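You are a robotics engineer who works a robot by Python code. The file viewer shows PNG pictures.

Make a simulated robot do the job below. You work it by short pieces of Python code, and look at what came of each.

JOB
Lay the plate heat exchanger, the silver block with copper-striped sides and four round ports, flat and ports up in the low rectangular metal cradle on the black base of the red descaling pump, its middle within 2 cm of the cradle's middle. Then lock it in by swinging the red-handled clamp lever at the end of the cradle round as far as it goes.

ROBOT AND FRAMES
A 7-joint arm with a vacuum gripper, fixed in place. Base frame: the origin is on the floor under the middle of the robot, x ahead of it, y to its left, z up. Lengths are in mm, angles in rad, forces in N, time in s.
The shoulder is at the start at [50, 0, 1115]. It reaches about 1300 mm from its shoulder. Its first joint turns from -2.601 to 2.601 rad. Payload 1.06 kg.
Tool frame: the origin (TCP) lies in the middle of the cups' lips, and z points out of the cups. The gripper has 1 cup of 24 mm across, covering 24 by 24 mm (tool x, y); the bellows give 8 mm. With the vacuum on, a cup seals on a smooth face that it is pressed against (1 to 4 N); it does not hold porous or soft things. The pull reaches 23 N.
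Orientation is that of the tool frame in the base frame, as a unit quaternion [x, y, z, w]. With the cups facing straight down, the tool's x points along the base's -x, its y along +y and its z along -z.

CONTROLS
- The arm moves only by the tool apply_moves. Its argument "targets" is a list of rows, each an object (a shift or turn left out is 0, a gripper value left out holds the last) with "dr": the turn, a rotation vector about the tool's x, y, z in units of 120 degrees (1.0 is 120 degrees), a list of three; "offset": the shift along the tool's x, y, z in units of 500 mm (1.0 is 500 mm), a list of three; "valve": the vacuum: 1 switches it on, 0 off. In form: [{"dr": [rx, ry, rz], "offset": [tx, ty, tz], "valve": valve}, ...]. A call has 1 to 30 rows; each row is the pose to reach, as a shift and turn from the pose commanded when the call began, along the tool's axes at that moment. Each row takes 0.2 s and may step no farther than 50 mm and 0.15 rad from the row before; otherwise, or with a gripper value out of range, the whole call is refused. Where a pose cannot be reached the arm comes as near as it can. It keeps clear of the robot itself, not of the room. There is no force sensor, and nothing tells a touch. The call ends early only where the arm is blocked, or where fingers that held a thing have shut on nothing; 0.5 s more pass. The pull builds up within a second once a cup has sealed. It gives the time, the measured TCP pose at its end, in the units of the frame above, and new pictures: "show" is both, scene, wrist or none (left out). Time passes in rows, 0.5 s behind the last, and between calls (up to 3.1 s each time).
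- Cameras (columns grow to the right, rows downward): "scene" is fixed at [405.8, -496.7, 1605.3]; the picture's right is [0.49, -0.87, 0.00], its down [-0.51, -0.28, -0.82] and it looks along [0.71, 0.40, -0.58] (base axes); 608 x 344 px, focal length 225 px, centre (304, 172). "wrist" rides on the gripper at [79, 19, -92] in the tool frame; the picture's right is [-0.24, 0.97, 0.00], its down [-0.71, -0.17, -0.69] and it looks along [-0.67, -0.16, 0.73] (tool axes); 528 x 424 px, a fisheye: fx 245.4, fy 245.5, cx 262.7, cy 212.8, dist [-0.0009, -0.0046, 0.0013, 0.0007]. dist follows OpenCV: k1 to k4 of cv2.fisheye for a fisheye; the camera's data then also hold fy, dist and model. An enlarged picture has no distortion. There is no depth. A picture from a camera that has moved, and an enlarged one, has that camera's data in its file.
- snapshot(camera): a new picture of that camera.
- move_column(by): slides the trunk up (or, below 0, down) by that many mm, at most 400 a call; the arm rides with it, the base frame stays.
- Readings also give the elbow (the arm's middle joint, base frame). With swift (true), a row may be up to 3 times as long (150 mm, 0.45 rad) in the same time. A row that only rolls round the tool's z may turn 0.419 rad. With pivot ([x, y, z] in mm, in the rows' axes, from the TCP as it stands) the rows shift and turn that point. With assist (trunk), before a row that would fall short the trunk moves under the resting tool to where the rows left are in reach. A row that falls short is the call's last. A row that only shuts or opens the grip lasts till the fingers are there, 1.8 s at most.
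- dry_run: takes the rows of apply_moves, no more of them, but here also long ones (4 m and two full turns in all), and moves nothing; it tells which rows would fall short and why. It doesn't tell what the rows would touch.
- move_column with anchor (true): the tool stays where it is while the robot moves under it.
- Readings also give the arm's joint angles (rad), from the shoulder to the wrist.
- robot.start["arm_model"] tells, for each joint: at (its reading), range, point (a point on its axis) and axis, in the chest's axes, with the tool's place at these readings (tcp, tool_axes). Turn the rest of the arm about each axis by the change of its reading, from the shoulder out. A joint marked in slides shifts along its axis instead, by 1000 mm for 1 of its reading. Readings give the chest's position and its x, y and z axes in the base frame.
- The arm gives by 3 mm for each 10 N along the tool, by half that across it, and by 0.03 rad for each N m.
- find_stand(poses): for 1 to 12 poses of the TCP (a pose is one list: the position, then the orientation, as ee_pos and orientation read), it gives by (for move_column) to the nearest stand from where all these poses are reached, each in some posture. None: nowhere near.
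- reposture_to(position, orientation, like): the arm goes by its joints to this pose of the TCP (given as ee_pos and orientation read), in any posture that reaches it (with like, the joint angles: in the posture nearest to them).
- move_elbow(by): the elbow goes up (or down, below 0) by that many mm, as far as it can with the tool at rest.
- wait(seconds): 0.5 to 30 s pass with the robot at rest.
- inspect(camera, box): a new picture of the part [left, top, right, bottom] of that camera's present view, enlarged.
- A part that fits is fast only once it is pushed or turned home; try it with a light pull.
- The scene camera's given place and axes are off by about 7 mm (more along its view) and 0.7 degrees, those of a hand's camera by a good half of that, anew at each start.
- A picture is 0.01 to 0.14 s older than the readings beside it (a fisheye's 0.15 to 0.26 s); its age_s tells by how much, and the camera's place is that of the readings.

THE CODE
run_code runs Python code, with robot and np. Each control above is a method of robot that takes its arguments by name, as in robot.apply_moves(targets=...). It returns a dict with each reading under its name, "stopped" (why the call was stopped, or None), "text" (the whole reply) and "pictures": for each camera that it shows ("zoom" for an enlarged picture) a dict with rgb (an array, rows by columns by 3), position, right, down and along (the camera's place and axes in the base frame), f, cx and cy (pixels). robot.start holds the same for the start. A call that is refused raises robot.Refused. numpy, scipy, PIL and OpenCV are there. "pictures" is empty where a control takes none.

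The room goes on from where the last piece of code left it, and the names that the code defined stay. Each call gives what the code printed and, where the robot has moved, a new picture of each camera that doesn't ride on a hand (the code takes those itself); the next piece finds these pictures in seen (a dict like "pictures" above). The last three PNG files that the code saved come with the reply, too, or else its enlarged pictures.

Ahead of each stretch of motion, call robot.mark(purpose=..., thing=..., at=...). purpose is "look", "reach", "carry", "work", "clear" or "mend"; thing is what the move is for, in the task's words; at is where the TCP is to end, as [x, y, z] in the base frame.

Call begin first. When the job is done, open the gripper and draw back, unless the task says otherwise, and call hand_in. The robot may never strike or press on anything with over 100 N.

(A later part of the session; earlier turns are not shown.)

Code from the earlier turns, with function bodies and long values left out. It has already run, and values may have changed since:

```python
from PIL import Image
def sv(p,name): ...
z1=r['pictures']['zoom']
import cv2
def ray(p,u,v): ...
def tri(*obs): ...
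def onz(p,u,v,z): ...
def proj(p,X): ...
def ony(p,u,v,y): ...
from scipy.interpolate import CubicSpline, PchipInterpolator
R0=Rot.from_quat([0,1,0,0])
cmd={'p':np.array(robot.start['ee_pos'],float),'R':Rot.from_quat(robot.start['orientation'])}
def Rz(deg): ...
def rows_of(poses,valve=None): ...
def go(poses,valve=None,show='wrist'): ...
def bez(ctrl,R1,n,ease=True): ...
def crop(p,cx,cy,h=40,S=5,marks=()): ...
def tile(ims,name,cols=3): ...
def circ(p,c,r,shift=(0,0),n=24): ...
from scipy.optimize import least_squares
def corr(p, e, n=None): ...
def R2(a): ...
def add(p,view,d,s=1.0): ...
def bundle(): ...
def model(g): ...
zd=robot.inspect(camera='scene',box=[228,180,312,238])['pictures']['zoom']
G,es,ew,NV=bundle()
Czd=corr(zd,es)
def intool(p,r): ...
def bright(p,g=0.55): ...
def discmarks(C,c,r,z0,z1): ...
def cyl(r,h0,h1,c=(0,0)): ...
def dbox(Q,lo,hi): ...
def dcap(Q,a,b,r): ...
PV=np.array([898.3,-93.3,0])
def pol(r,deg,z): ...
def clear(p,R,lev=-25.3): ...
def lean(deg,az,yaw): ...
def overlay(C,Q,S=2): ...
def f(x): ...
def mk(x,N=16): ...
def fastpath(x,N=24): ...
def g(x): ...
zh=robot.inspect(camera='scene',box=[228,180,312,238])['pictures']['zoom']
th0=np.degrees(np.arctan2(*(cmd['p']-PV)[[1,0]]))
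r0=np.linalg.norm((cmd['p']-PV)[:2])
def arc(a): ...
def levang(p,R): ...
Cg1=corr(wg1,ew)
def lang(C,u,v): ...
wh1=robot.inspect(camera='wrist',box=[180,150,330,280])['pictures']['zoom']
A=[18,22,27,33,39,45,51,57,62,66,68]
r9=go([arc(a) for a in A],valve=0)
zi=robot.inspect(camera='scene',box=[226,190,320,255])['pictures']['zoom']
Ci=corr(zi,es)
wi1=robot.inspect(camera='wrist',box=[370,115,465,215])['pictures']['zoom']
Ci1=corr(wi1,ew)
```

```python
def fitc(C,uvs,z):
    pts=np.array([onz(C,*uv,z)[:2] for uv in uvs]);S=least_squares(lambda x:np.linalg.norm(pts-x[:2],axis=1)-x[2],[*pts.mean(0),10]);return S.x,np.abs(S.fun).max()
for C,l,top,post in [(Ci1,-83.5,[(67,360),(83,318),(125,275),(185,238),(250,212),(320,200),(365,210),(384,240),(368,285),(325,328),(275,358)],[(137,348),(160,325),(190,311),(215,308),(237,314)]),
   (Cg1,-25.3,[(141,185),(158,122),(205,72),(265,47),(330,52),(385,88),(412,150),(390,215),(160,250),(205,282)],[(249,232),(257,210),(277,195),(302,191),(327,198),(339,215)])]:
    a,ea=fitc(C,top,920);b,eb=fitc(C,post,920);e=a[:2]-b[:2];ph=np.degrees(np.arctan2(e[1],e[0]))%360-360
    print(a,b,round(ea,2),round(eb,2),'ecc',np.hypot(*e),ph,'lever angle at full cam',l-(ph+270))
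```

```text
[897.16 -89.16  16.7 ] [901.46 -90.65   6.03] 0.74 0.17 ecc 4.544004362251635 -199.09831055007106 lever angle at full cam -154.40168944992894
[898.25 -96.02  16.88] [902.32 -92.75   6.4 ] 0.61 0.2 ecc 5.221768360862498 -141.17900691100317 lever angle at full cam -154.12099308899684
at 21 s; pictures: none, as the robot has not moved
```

```python
def lag(r,a):
    t=np.array([np.sin(np.radians(-a)),-np.cos(np.radians(-a)),0]);return float((cmd['p']-np.array(r['ee_pos']))@t)
robot.mark(purpose='work',thing='red-handled clamp lever',at=arc(143)[0].tolist())
r10=go([arc(a) for a in [71,76,82,88,94,100,105,109,111]],valve=0); sv(r10['pictures']['wrist'],'wj.png');print('lag',lag(r10,111))
zi=robot.inspect(camera='scene',box=[226,190,320,255])['pictures']['zoom']; sv(zi,'zi.png')
```

```text
time: 23.4
ee_pos: [875.1, -169.1, 909.0]
orientation: [-0.004, 1.0, 0.0, -0.002]
joint angles: [0.202, 1.555, 0.182, 0.182, -0.002, -1.559, -0.208]
elbow: [777.5, -148.7, 1102.9]
joints allow a turn about the tool's z of: [3.142, -2.793]
trunk travel left (down, up): [-610.0, 100.0]
chest position: [1.6, 0.7, 1115.2]
chest axes: [[1.0, -0.0005, -0.0009], [0.0005, 1.0, -0.0001], [0.0009, 0.0001, 1.0]]
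cmd [ 869.63 -167.99  910.5 ] err [ 5.47 -1.11 -1.5 ] rot err deg [-0.    0.23  0.11]
lag 5.505224680798706
at 23 s; pictures: scene, wj.png, zi.png
```

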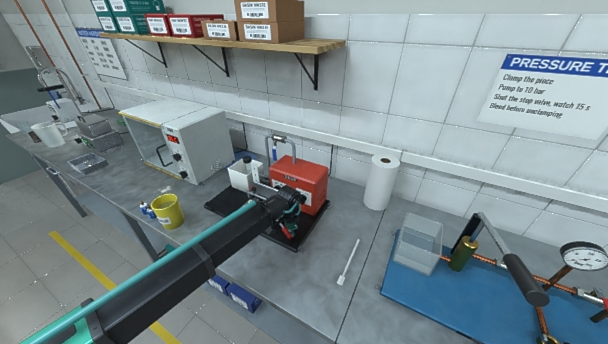

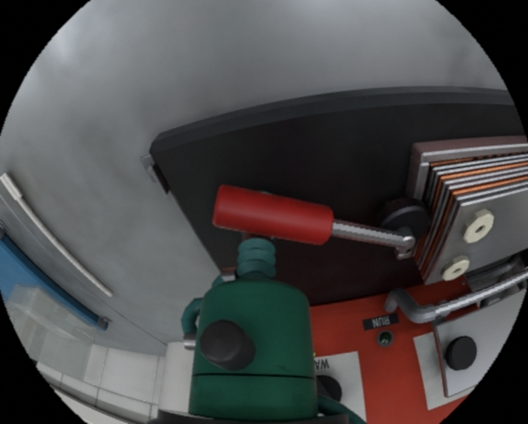

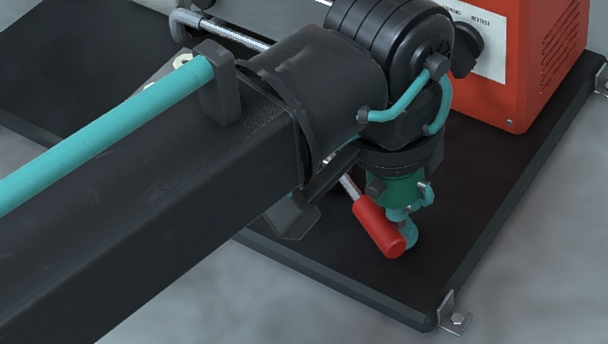

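```python
Ci=corr(zi,es);print(lang(Ci,395,246),lang(Ci,363,205))
wj=r10['pictures']['wrist'];Cj=corr(wj,ew)
a=onz(Cj,221,207,926.7);b=onz(Cj,329,226,926.7);c=onz(Cj,408,242,929);print(a,b,c,np.degrees(np.arctan2(*(a-c)[[1,0]])))
wj1=robot.inspect(camera='wrist',box=[370,135,490,290])['pictures']['zoom']; sv(bright(wj1,.6),'wj1.png')
r11=robot.wait(seconds=0.5);print(r11['text'])
wj2=robot.inspect(camera='wrist',box=[200,160,345,290])['pictures']['zoom']; sv(bright(wj2,.7),'wj2.png')
zj=robot.inspect(camera='scene',box=[268,208,304,236])['pictures']['zoom']; sv(bright(zj,.7),'zj.png')
```

```text
(-117.4, 96.5) (-118.1, 52.2)
[ 855.81 -181.66  926.7 ] [ 878.3  -136.59  926.7 ] [900.12 -91.81 929.  ] -116.24963699855186
time: 23.9
ee_pos: [874.6, -168.9, 909.0]
orientation: [-0.004, 1.0, 0.0, -0.001]
joint angles: [0.202, 1.555, 0.18, 0.18, -0.002, -1.559, -0.209]
elbow: [777.5, -148.7, 1102.9]
trunk travel left (down, up): [-610.0, 100.0]
chest position: [1.5, 0.6, 1115.2]
chest axes: [[1.0, -0.0002, -0.0008], [0.0002, 1.0, 0.0], [0.0008, 0.0, 1.0]]
at 24 s; pictures: scene, wj1.png, wj2.png, zj.png
```

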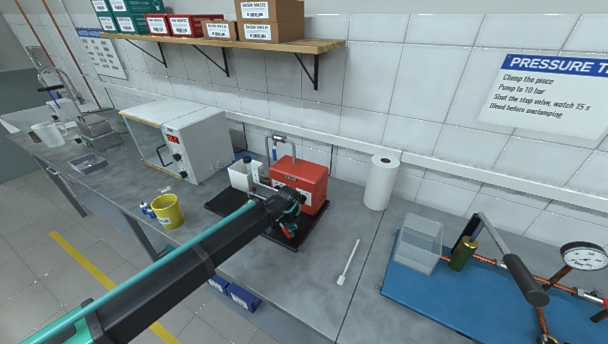

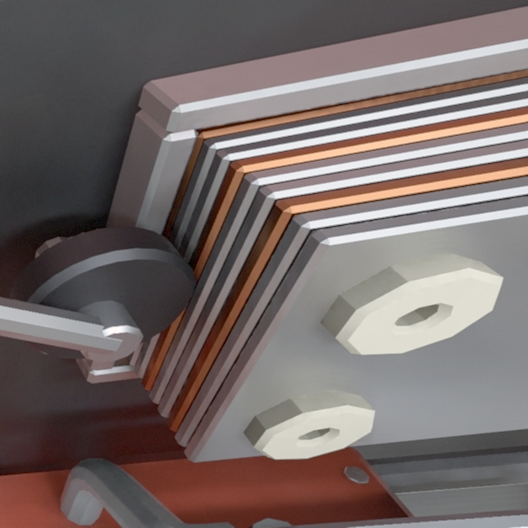

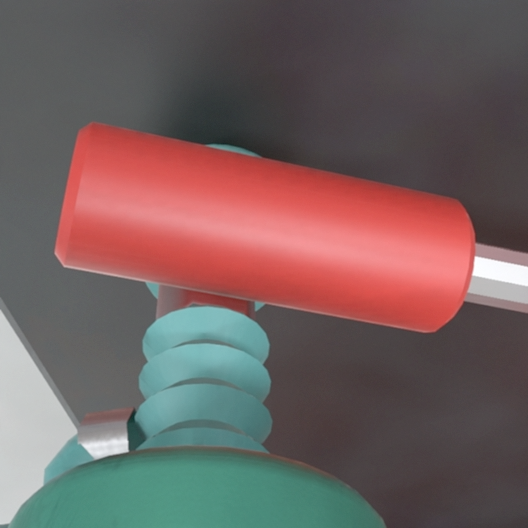

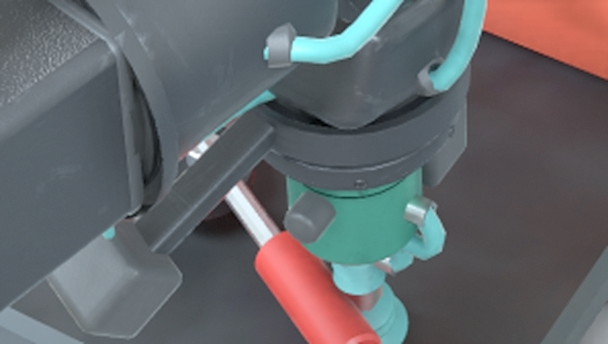

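```python
Cj1=corr(wj1,ew);P=model(G)
for k,uv in dict(ipC=(420,315),ipD=(316,434),icC=(319,238),icD=(187,458),kC=(168,112),kD=(87,380),piv=(112,345)).items():
    print(k,onz(Cj1,*uv,P[k][2]),P[k],'pix diff',np.array(uv)-proj(Cj1,P[k]))
wi=r9['pictures']['wrist'];Cwi=corr(wi,ew)
for k,uv in dict(ipC=(508,178),ipD=(468,226),piv=(423,186)).items():
    print(k,onz(Cwi,*uv,P[k][2]),P[k])
wk=robot.inspect(camera='wrist',box=[385,190,445,265])['pictures']['zoom']; sv(bright(wk,.5),'wk.png')
zk=robot.inspect(camera='scene',box=[228,180,312,238])['pictures']['zoom']
tile([crop(zh,170,140,70,4),crop(zd,170,140,70,4),crop(zk,170,140,70,4)],'t.png')
```

```text
ipC [885.76 -53.61 942.12] [878.97 -58.97 942.12] pix diff [14.24 22.39]
ipD [925.07 -53.35 942.26] [917.02 -58.97 942.26] pix diff [13.03 16.56]
icC [867.91 -72.72 937.53] [862.46 -75.57 937.53] pix diff [ 4.82 23.29]
icD [940.48 -72.1  937.79] [933.57 -75.56 937.79] pix diff [ 7.22 12.28]
kC [857.64 -83.37 910.12] [855.52 -83.02 910.12] pix diff [-5.31 10.77]
kD [944.82 -82.84 910.12] [941.11 -83.17 910.12] pix diff [-1.11  7.21]
piv [902.89 -92.3  928.28] [898.12 -93.33 928.28] pix diff [ 0.49 13.03]
ipC [880.13 -56.07 942.12] [878.97 -58.97 942.12]
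ipD [916.94 -57.04 942.26] [917.02 -58.97 942.26]
piv [898.7  -91.04 928.28] [898.12 -93.33 928.28]
at 24 s; pictures: wk.png, t.png
```

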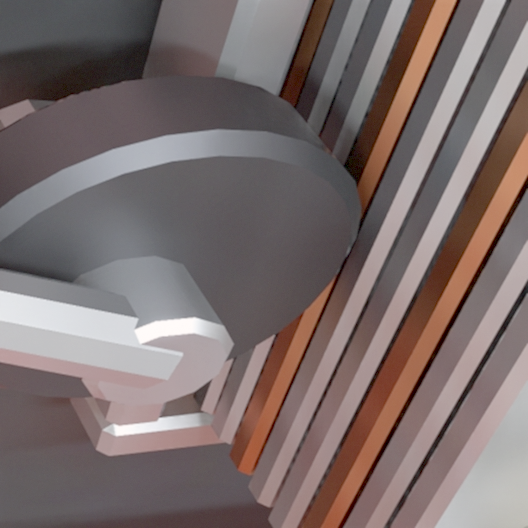

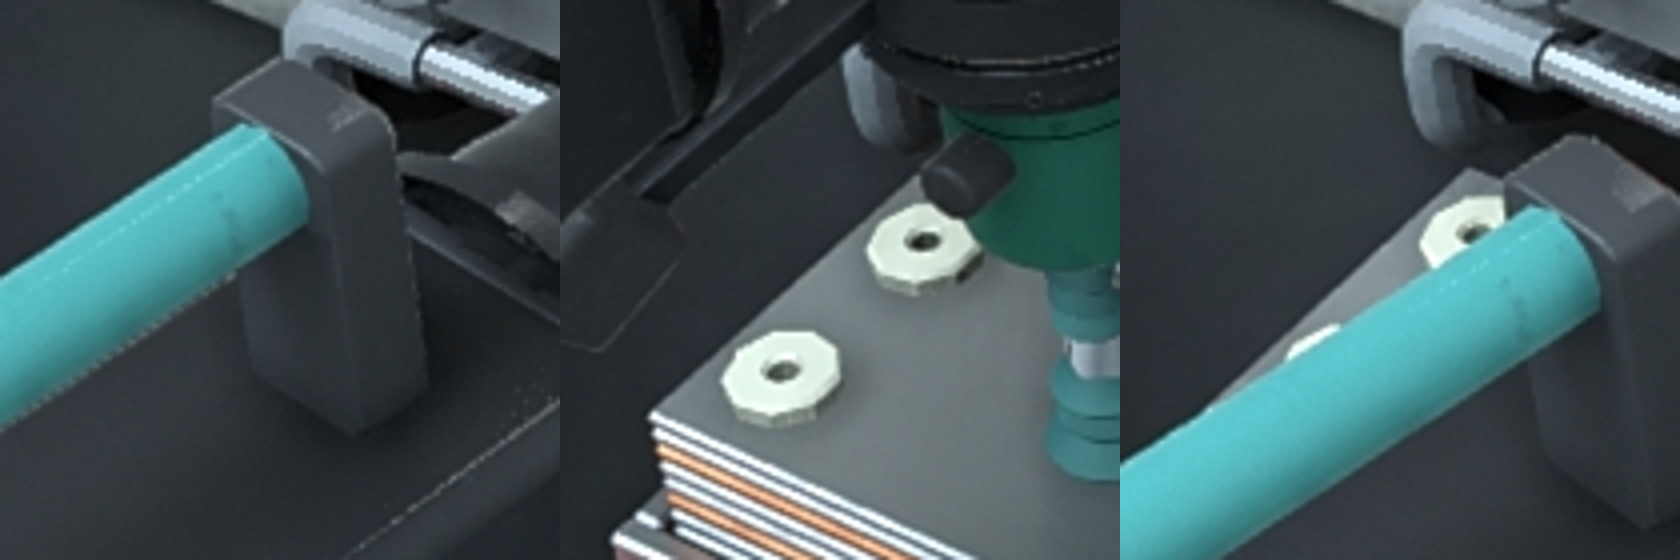

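```python
zl0=robot.inspect(camera='scene',box=[270,216,306,244])['pictures']['zoom']
robot.mark(purpose='work',thing='red-handled clamp lever',at=arc(113.3)[0].tolist())
r12=go([arc(a) for a in [111.8,112.6,113.3]],valve=0);print('lag',lag(r12,113.3))
zl1=robot.inspect(camera='scene',box=[270,216,306,244])['pictures']['zoom']
def redc(p):
    I=np.asarray(p['rgb']).astype(float);m=(I[...,0]>1.6*I[...,1])&(I[...,0]>70)
    nl,lab,st,cen=cv2.connectedComponentsWithStats(m.astype(np.uint8));i=1+np.argmax(st[1:,4]);return cen[i],st[i]
for p in (zl0,zl1): c,s_=redc(p);print(c,s_,lang(corr(p,es),*c))
tile([Image.fromarray(zl0['rgb']),Image.fromarray(zl1['rgb'])],'t.png',2)
wl=robot.inspect(camera='wrist',box=[370,135,490,290])['pictures']['zoom']; sv(bright(wl,.6),'wl.png')
```

```text
time: 24.7
ee_pos: [870.9, -168.3, 907.4]
orientation: [-0.004, 1.0, 0.0, -0.001]
joint angles: [0.202, 1.555, 0.18, 0.18, 0.0, -1.559, -0.208]
elbow: [773.3, -146.6, 1105.1]
joints allow a turn about the tool's z of: [3.142, -2.793]
trunk travel left (down, up): [-610.0, 100.0]
chest position: [1.6, 0.6, 1115.2]
chest axes: [[1.0, 0.0, -0.0009], [0.0, 1.0, 0.0], [0.0009, 0.0, 1.0]]
cmd [ 866.66 -166.78  910.5 ] err [ 4.24 -1.52 -3.1 ] rot err deg [-0.    0.11  0.26]
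lag 4.500481843421786
[293.22 208.83] [ 229  132  127  151 9245] (-118.4, 76.2)
[286.32 213.47] [ 224  135  124  152 9064] (-120.4, 76.7)
at 25 s; pictures: scene, t.png, wl.png
```

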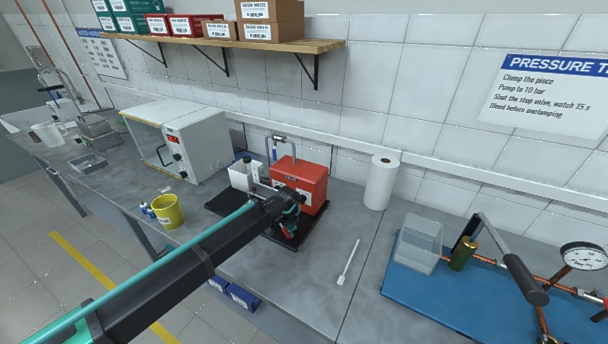

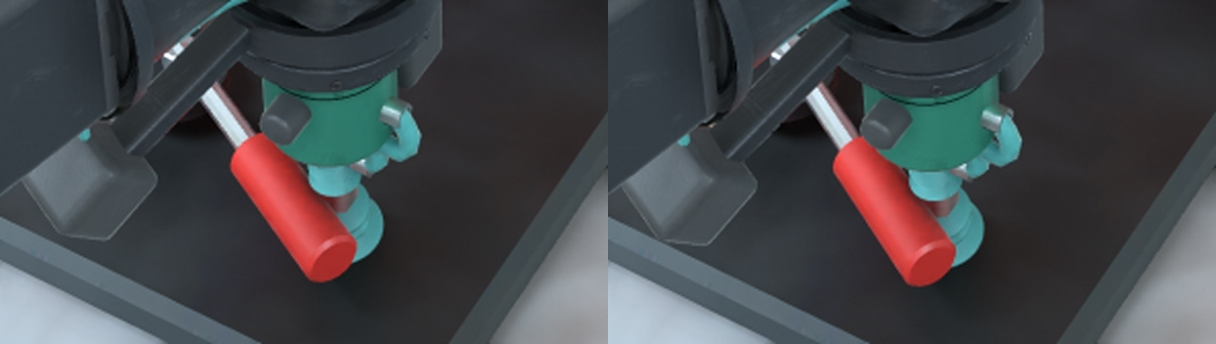

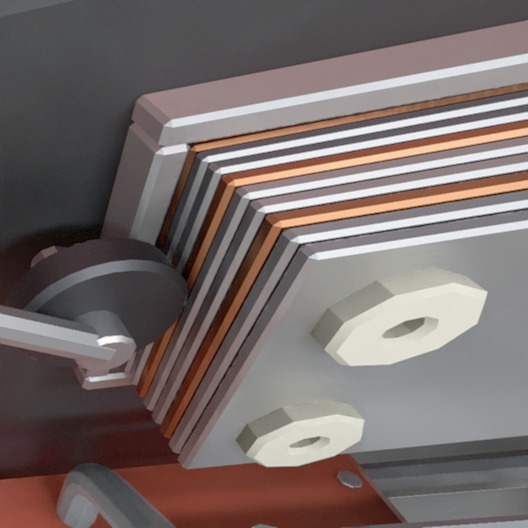

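```python
import io,contextlib
fz=PchipInterpolator([100,113.3,118,200],[910.5,910.5,912,912])
def lever_now():
    p=robot.inspect(camera='scene',box=[258,218,302,248])['pictures']['zoom'];c,s_=redc(p);return lang(corr(p,es),*c),s_[4],p
def push(a0,da):
    with contextlib.redirect_stdout(io.StringIO()):
        r=go([arc(a0+da/2),arc(a0+da)],valve=0)
    return r
a=113.3;(l0,_),_,_=lever_now();print(l0)
robot.mark(purpose='work',thing='red-handled clamp lever',at=arc(143)[0].tolist())
for i in range(4):
    r=push(a,4);a+=4;(l,rad),ar,p=lever_now();lg=lag(r,a)
    print(a,'lever',l,rad,ar,'lag',round(lg,1),np.array(r['ee_pos'])-cmd['p'],r['chest position'],r['chest axes'][0],r['stopped'])
    mv=l0-l;l0=l
    if r['stopped'] or lg>7 or mv<2 or abs(r['chest axes'][0][2])>0.0014:break
sv(p,'zl.png');sv(r['pictures']['wrist'],'wm.png')
```

```text
-120.4
117.3 lever -124.2 77.2 7444 lag 5.2 [ 4.49 -2.71 -2.21] [1.6, 0.6, 1115.2] [1.0, 0.0, -0.0009] None
121.3 lever -128.7 78.4 7066 lag 5.5 [ 5.26 -1.94 -1.7 ] [1.6, 0.5, 1115.2] [1.0, -0.0001, -0.0009] None
125.3 lever -133.2 80.0 6597 lag 4.1 [ 3.53 -2.11 -4.3 ] [1.4, 0.5, 1115.2] [1.0, 0.0, -0.0007] None
129.3 lever -136.9 81.5 6223 lag 3.8 [ 3.27 -1.99 -2.7 ] [1.5, 0.4, 1115.2] [1.0, -0.0001, -0.0008] None
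at 28 s; pictures: scene, zl.png, wm.png
```

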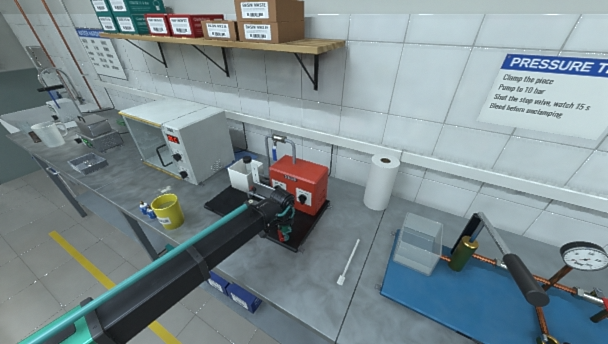

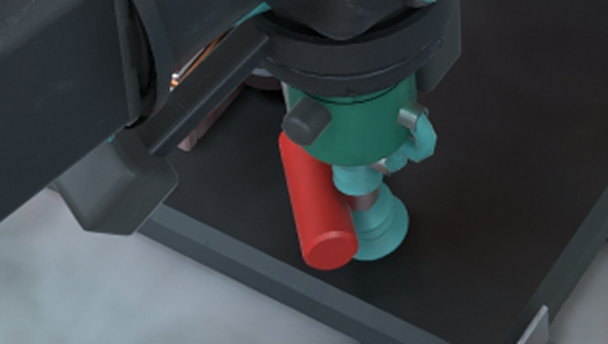

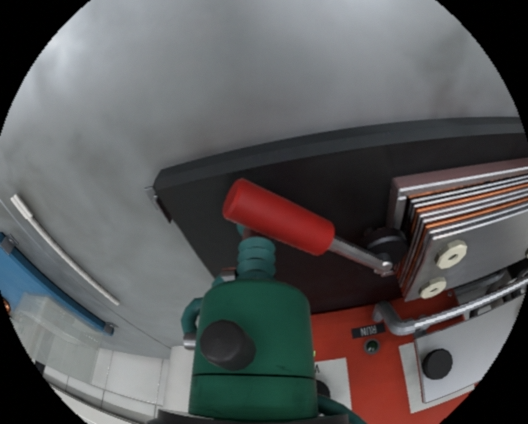

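```python
def lever_w(p):
    C=corr(p,ew);I=np.asarray(p['rgb']).astype(float);m=(I[...,0]>1.7*I[...,1])&(I[...,0]>55)
    m=cv2.morphologyEx(m.astype(np.uint8),cv2.MORPH_OPEN,np.ones((3,3),np.uint8))
    nl,lab,st,cen=cv2.connectedComponentsWithStats(m)
    i=min([i for i in range(1,nl) if st[i,4]>800],key=lambda i:np.hypot(*(cen[i]-[285,215])))
    v,u=np.nonzero(lab==i);Q=np.array([onz(C,x,y,926.7)[:2] for x,y in zip(u[::3],v[::3])]);c=Q.mean(0)-PV[:2]
    d=np.linalg.svd(Q-Q.mean(0),full_matrices=False)[2][0];d*=np.sign(d@c)
    f=lambda d:round(float(np.degrees(np.arctan2(d[1],d[0]))%360-360),1)
    return f(c),f(d),int(st[i,4])
print(lever_w(r10['pictures']['wrist']),lever_w(r12['pictures']['wrist']),lever_w(r['pictures']['wrist']))
l0=lever_w(r['pictures']['wrist'])[1]
for i in range(6):
    r=push(a,4);a+=4;lw=lever_w(r['pictures']['wrist']);l=lw[1];lg=lag(r,a)
    print(a,'lever',lw,'lag',round(lg,1),np.array(r['ee_pos'])-cmd['p'],r['chest position'],r['chest axes'][0],r['stopped'])
    mv=l0-l;l0=l
    if r['stopped'] or lg>7 or mv<2 or abs(r['chest axes'][0][2])>0.0014:break
p=robot.inspect(camera='scene',box=[250,212,302,248])['pictures']['zoom']
sv(p,'zl.png');sv(r['pictures']['wrist'],'wm.png')
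```

```text
(-115.4, -120.4, 4845) (-118.3, -122.8, 4904) (-134.4, -138.7, 4600)
133.3 lever (-139.0, -142.7, 4551) lag 5.3 [ 3.87 -3.68 -2.5 ] [1.4, 0.2, 1115.2] [1.0, -0.0002, -0.0007] None
137.3 lever (-143.4, -147.1, 4440) lag 4.1 [ 3.69 -2.15 -0.9 ] [1.3, 0.2, 1115.2] [1.0, -0.0003, -0.0007] None
141.3 lever (-147.3, -150.4, 4359) lag 4.0 [ 3.23 -2.58 -2.9 ] [1.3, 0.2, 1115.2] [1.0, -0.0002, -0.0006] None
145.3 lever (-150.5, -154.5, 4216) lag 4.0 [ 3.37 -2.56 -3.  ] [1.2, 0.3, 1115.2] [1.0, 0.0, -0.0005] None
149.3 lever (-154.1, -156.9, 4162) lag 4.7 [ 2.99 -3.66 -1.8 ] [2.1, -0.3, 1114.2] [1.0, -0.0002, -0.0007] None
153.3 lever (-154.5, -158.0, 4016) lag 8.8 [ 4.67 -7.55 -1.1 ] [2.4, -0.8, 1114.2] [1.0, -0.0011, -0.001] None
at 32 s; pictures: scene, zl.png, wm.png
```

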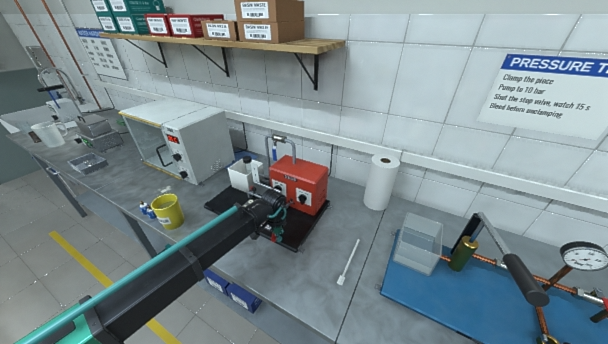

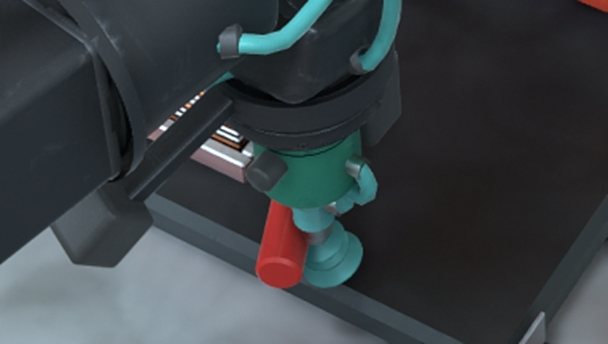

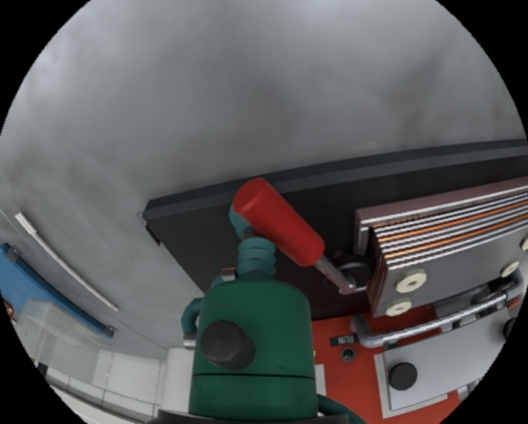

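```python
robot.mark(purpose='clear',thing='red-handled clamp lever',at=[770,-140,1060])
pts=[(828.5,-133,912),(832,-141,912),(836,-150,912.5),(838.5,-157,916),(839,-161,927),(837,-162,947),(830,-160,973),(817,-156,1000),(800,-150,1026),(784,-145,1045),(774,-141.5,1056),(770,-140,1060)]
print([round(float(clear(np.array(p),R0,-156.5)['lever']),1) for p in pts])
r13=go([(np.array(p,float),R0) for p in pts],valve=0); wn=r13['pictures']['wrist']
zn=robot.inspect(camera='scene',box=[228,180,312,238])['pictures']['zoom']; sv(zn,'zn.png')
zo=robot.inspect(camera='scene',box=[195,130,335,260])['pictures']['zoom']; tile([Image.fromarray(z1['rgb']),Image.fromarray(zo['rgb'])],'t.png',2)
wn1=robot.inspect(camera='wrist',box=[240,190,440,330])['pictures']['zoom']; sv(wn1,'wn1.png')
```

```text
[-7.2, -3.5, 6.3, 13.6, 17.4, 24.5, 42.5, 65.9, 91.0, 110.5, 122.5, 127.1]
time: 35.0
ee_pos: [772.0, -140.6, 1058.8]
orientation: [0.0, 1.0, 0.0, -0.002]
joint angles: [0.192, 1.754, 0.134, 0.134, 0.0, -1.758, -0.19]
elbow: [675.5, -120.2, 1234.3]
joints allow a turn about the tool's z of: [3.142, -2.793]
trunk travel left (down, up): [-610.0, 100.0]
chest position: [-0.7, 0.7, 1114.5]
chest axes: [[1.0, 0.0, 0.0001], [0.0, 1.0, -0.0001], [-0.0001, 0.0001, 1.0]]
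cmd [ 770. -140. 1060.] err [ 2.  -0.6 -1.2] rot err deg [0.   0.23 0.  ]
at 35 s; pictures: scene, zn.png, t.png, wn1.png
```

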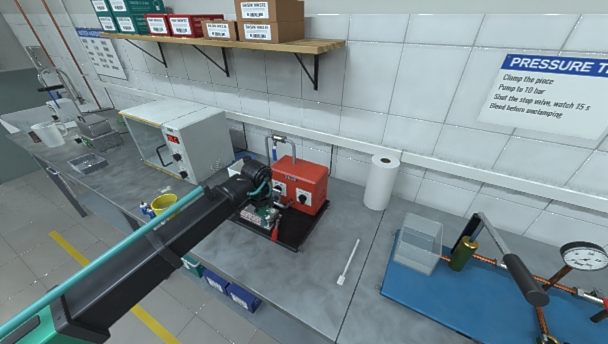

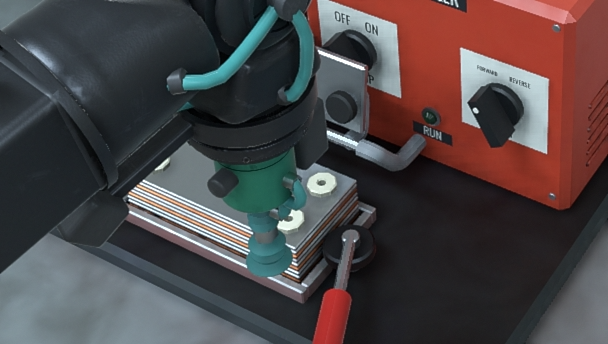

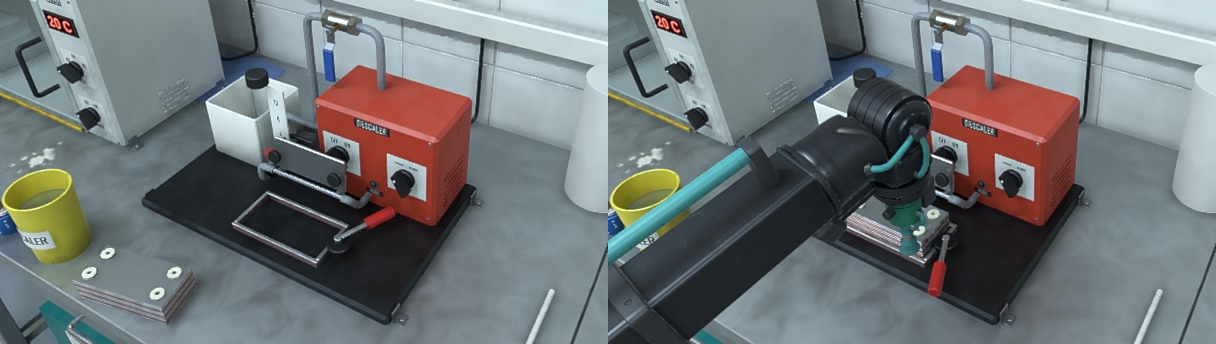

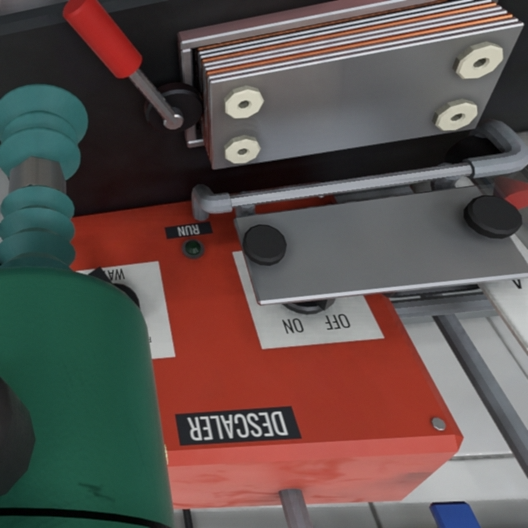

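```python
Cn=corr(zn,es);Cn1=corr(wn1,ew)
print('ports',tri((Cn,321,183),(Cn1,241,151)),tri((Cn,288,219),(Cn1,244,102)))
Q=np.array([onz(Cn1,*uv,942.3) for uv in [(241,151),(244,102),(480,61),(456,117)]]);print(Q,Q.mean(0),'cradle',G['kx'],G['ky'])
print('lever',lever_now()[:2])
r14=robot.wait(seconds=2)
l=lever_now();print('lever after wait',l[:2]);sv(l[2],'zl.png')
wn2=robot.inspect(camera='wrist',box=[280,165,450,260])['pictures']['zoom']; sv(bright(wn2,.7),'wn2.png')
```

```text
ports (array([917.8 , -56.66, 945.1 ]), [1.1, 1.1]) (array([882.99, -54.37, 940.68]), [0.9, 0.9])
[[922.31 -55.08 942.3 ]
 [882.63 -54.37 942.3 ]
 [882.6   63.65 942.3 ]
 [922.19  63.69 942.3 ]] [902.43   4.47 942.3 ] cradle 898.4598991428086 -0.23327403273123662
lever ((-155.0, 75.4), np.int32(8382))
lever after wait ((-155.0, 75.4), np.int32(8384))
at 37 s; pictures: scene, zl.png, wn2.png
```

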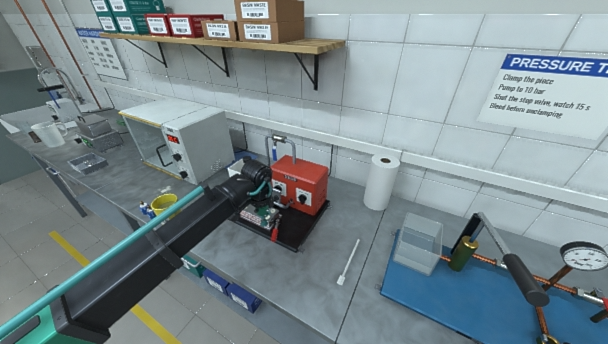

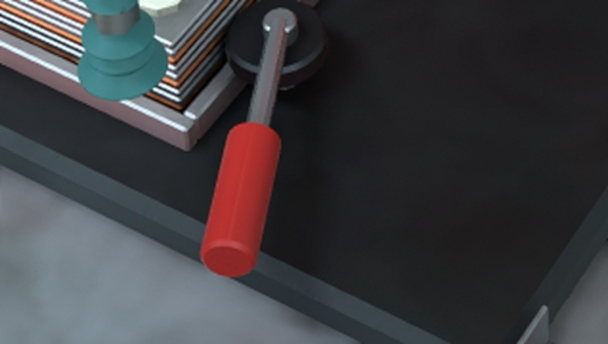

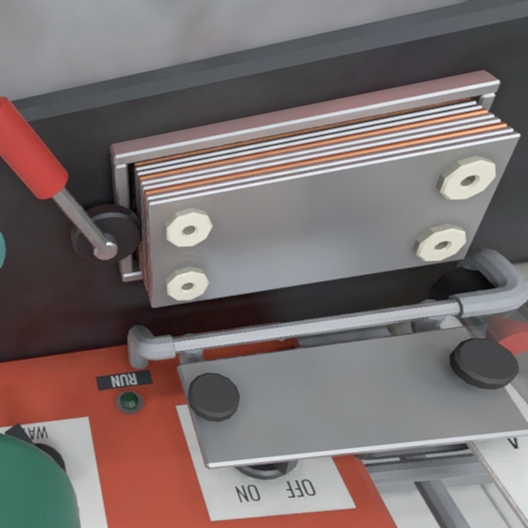

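Request:
hand_in()

```text
Handed in.
```

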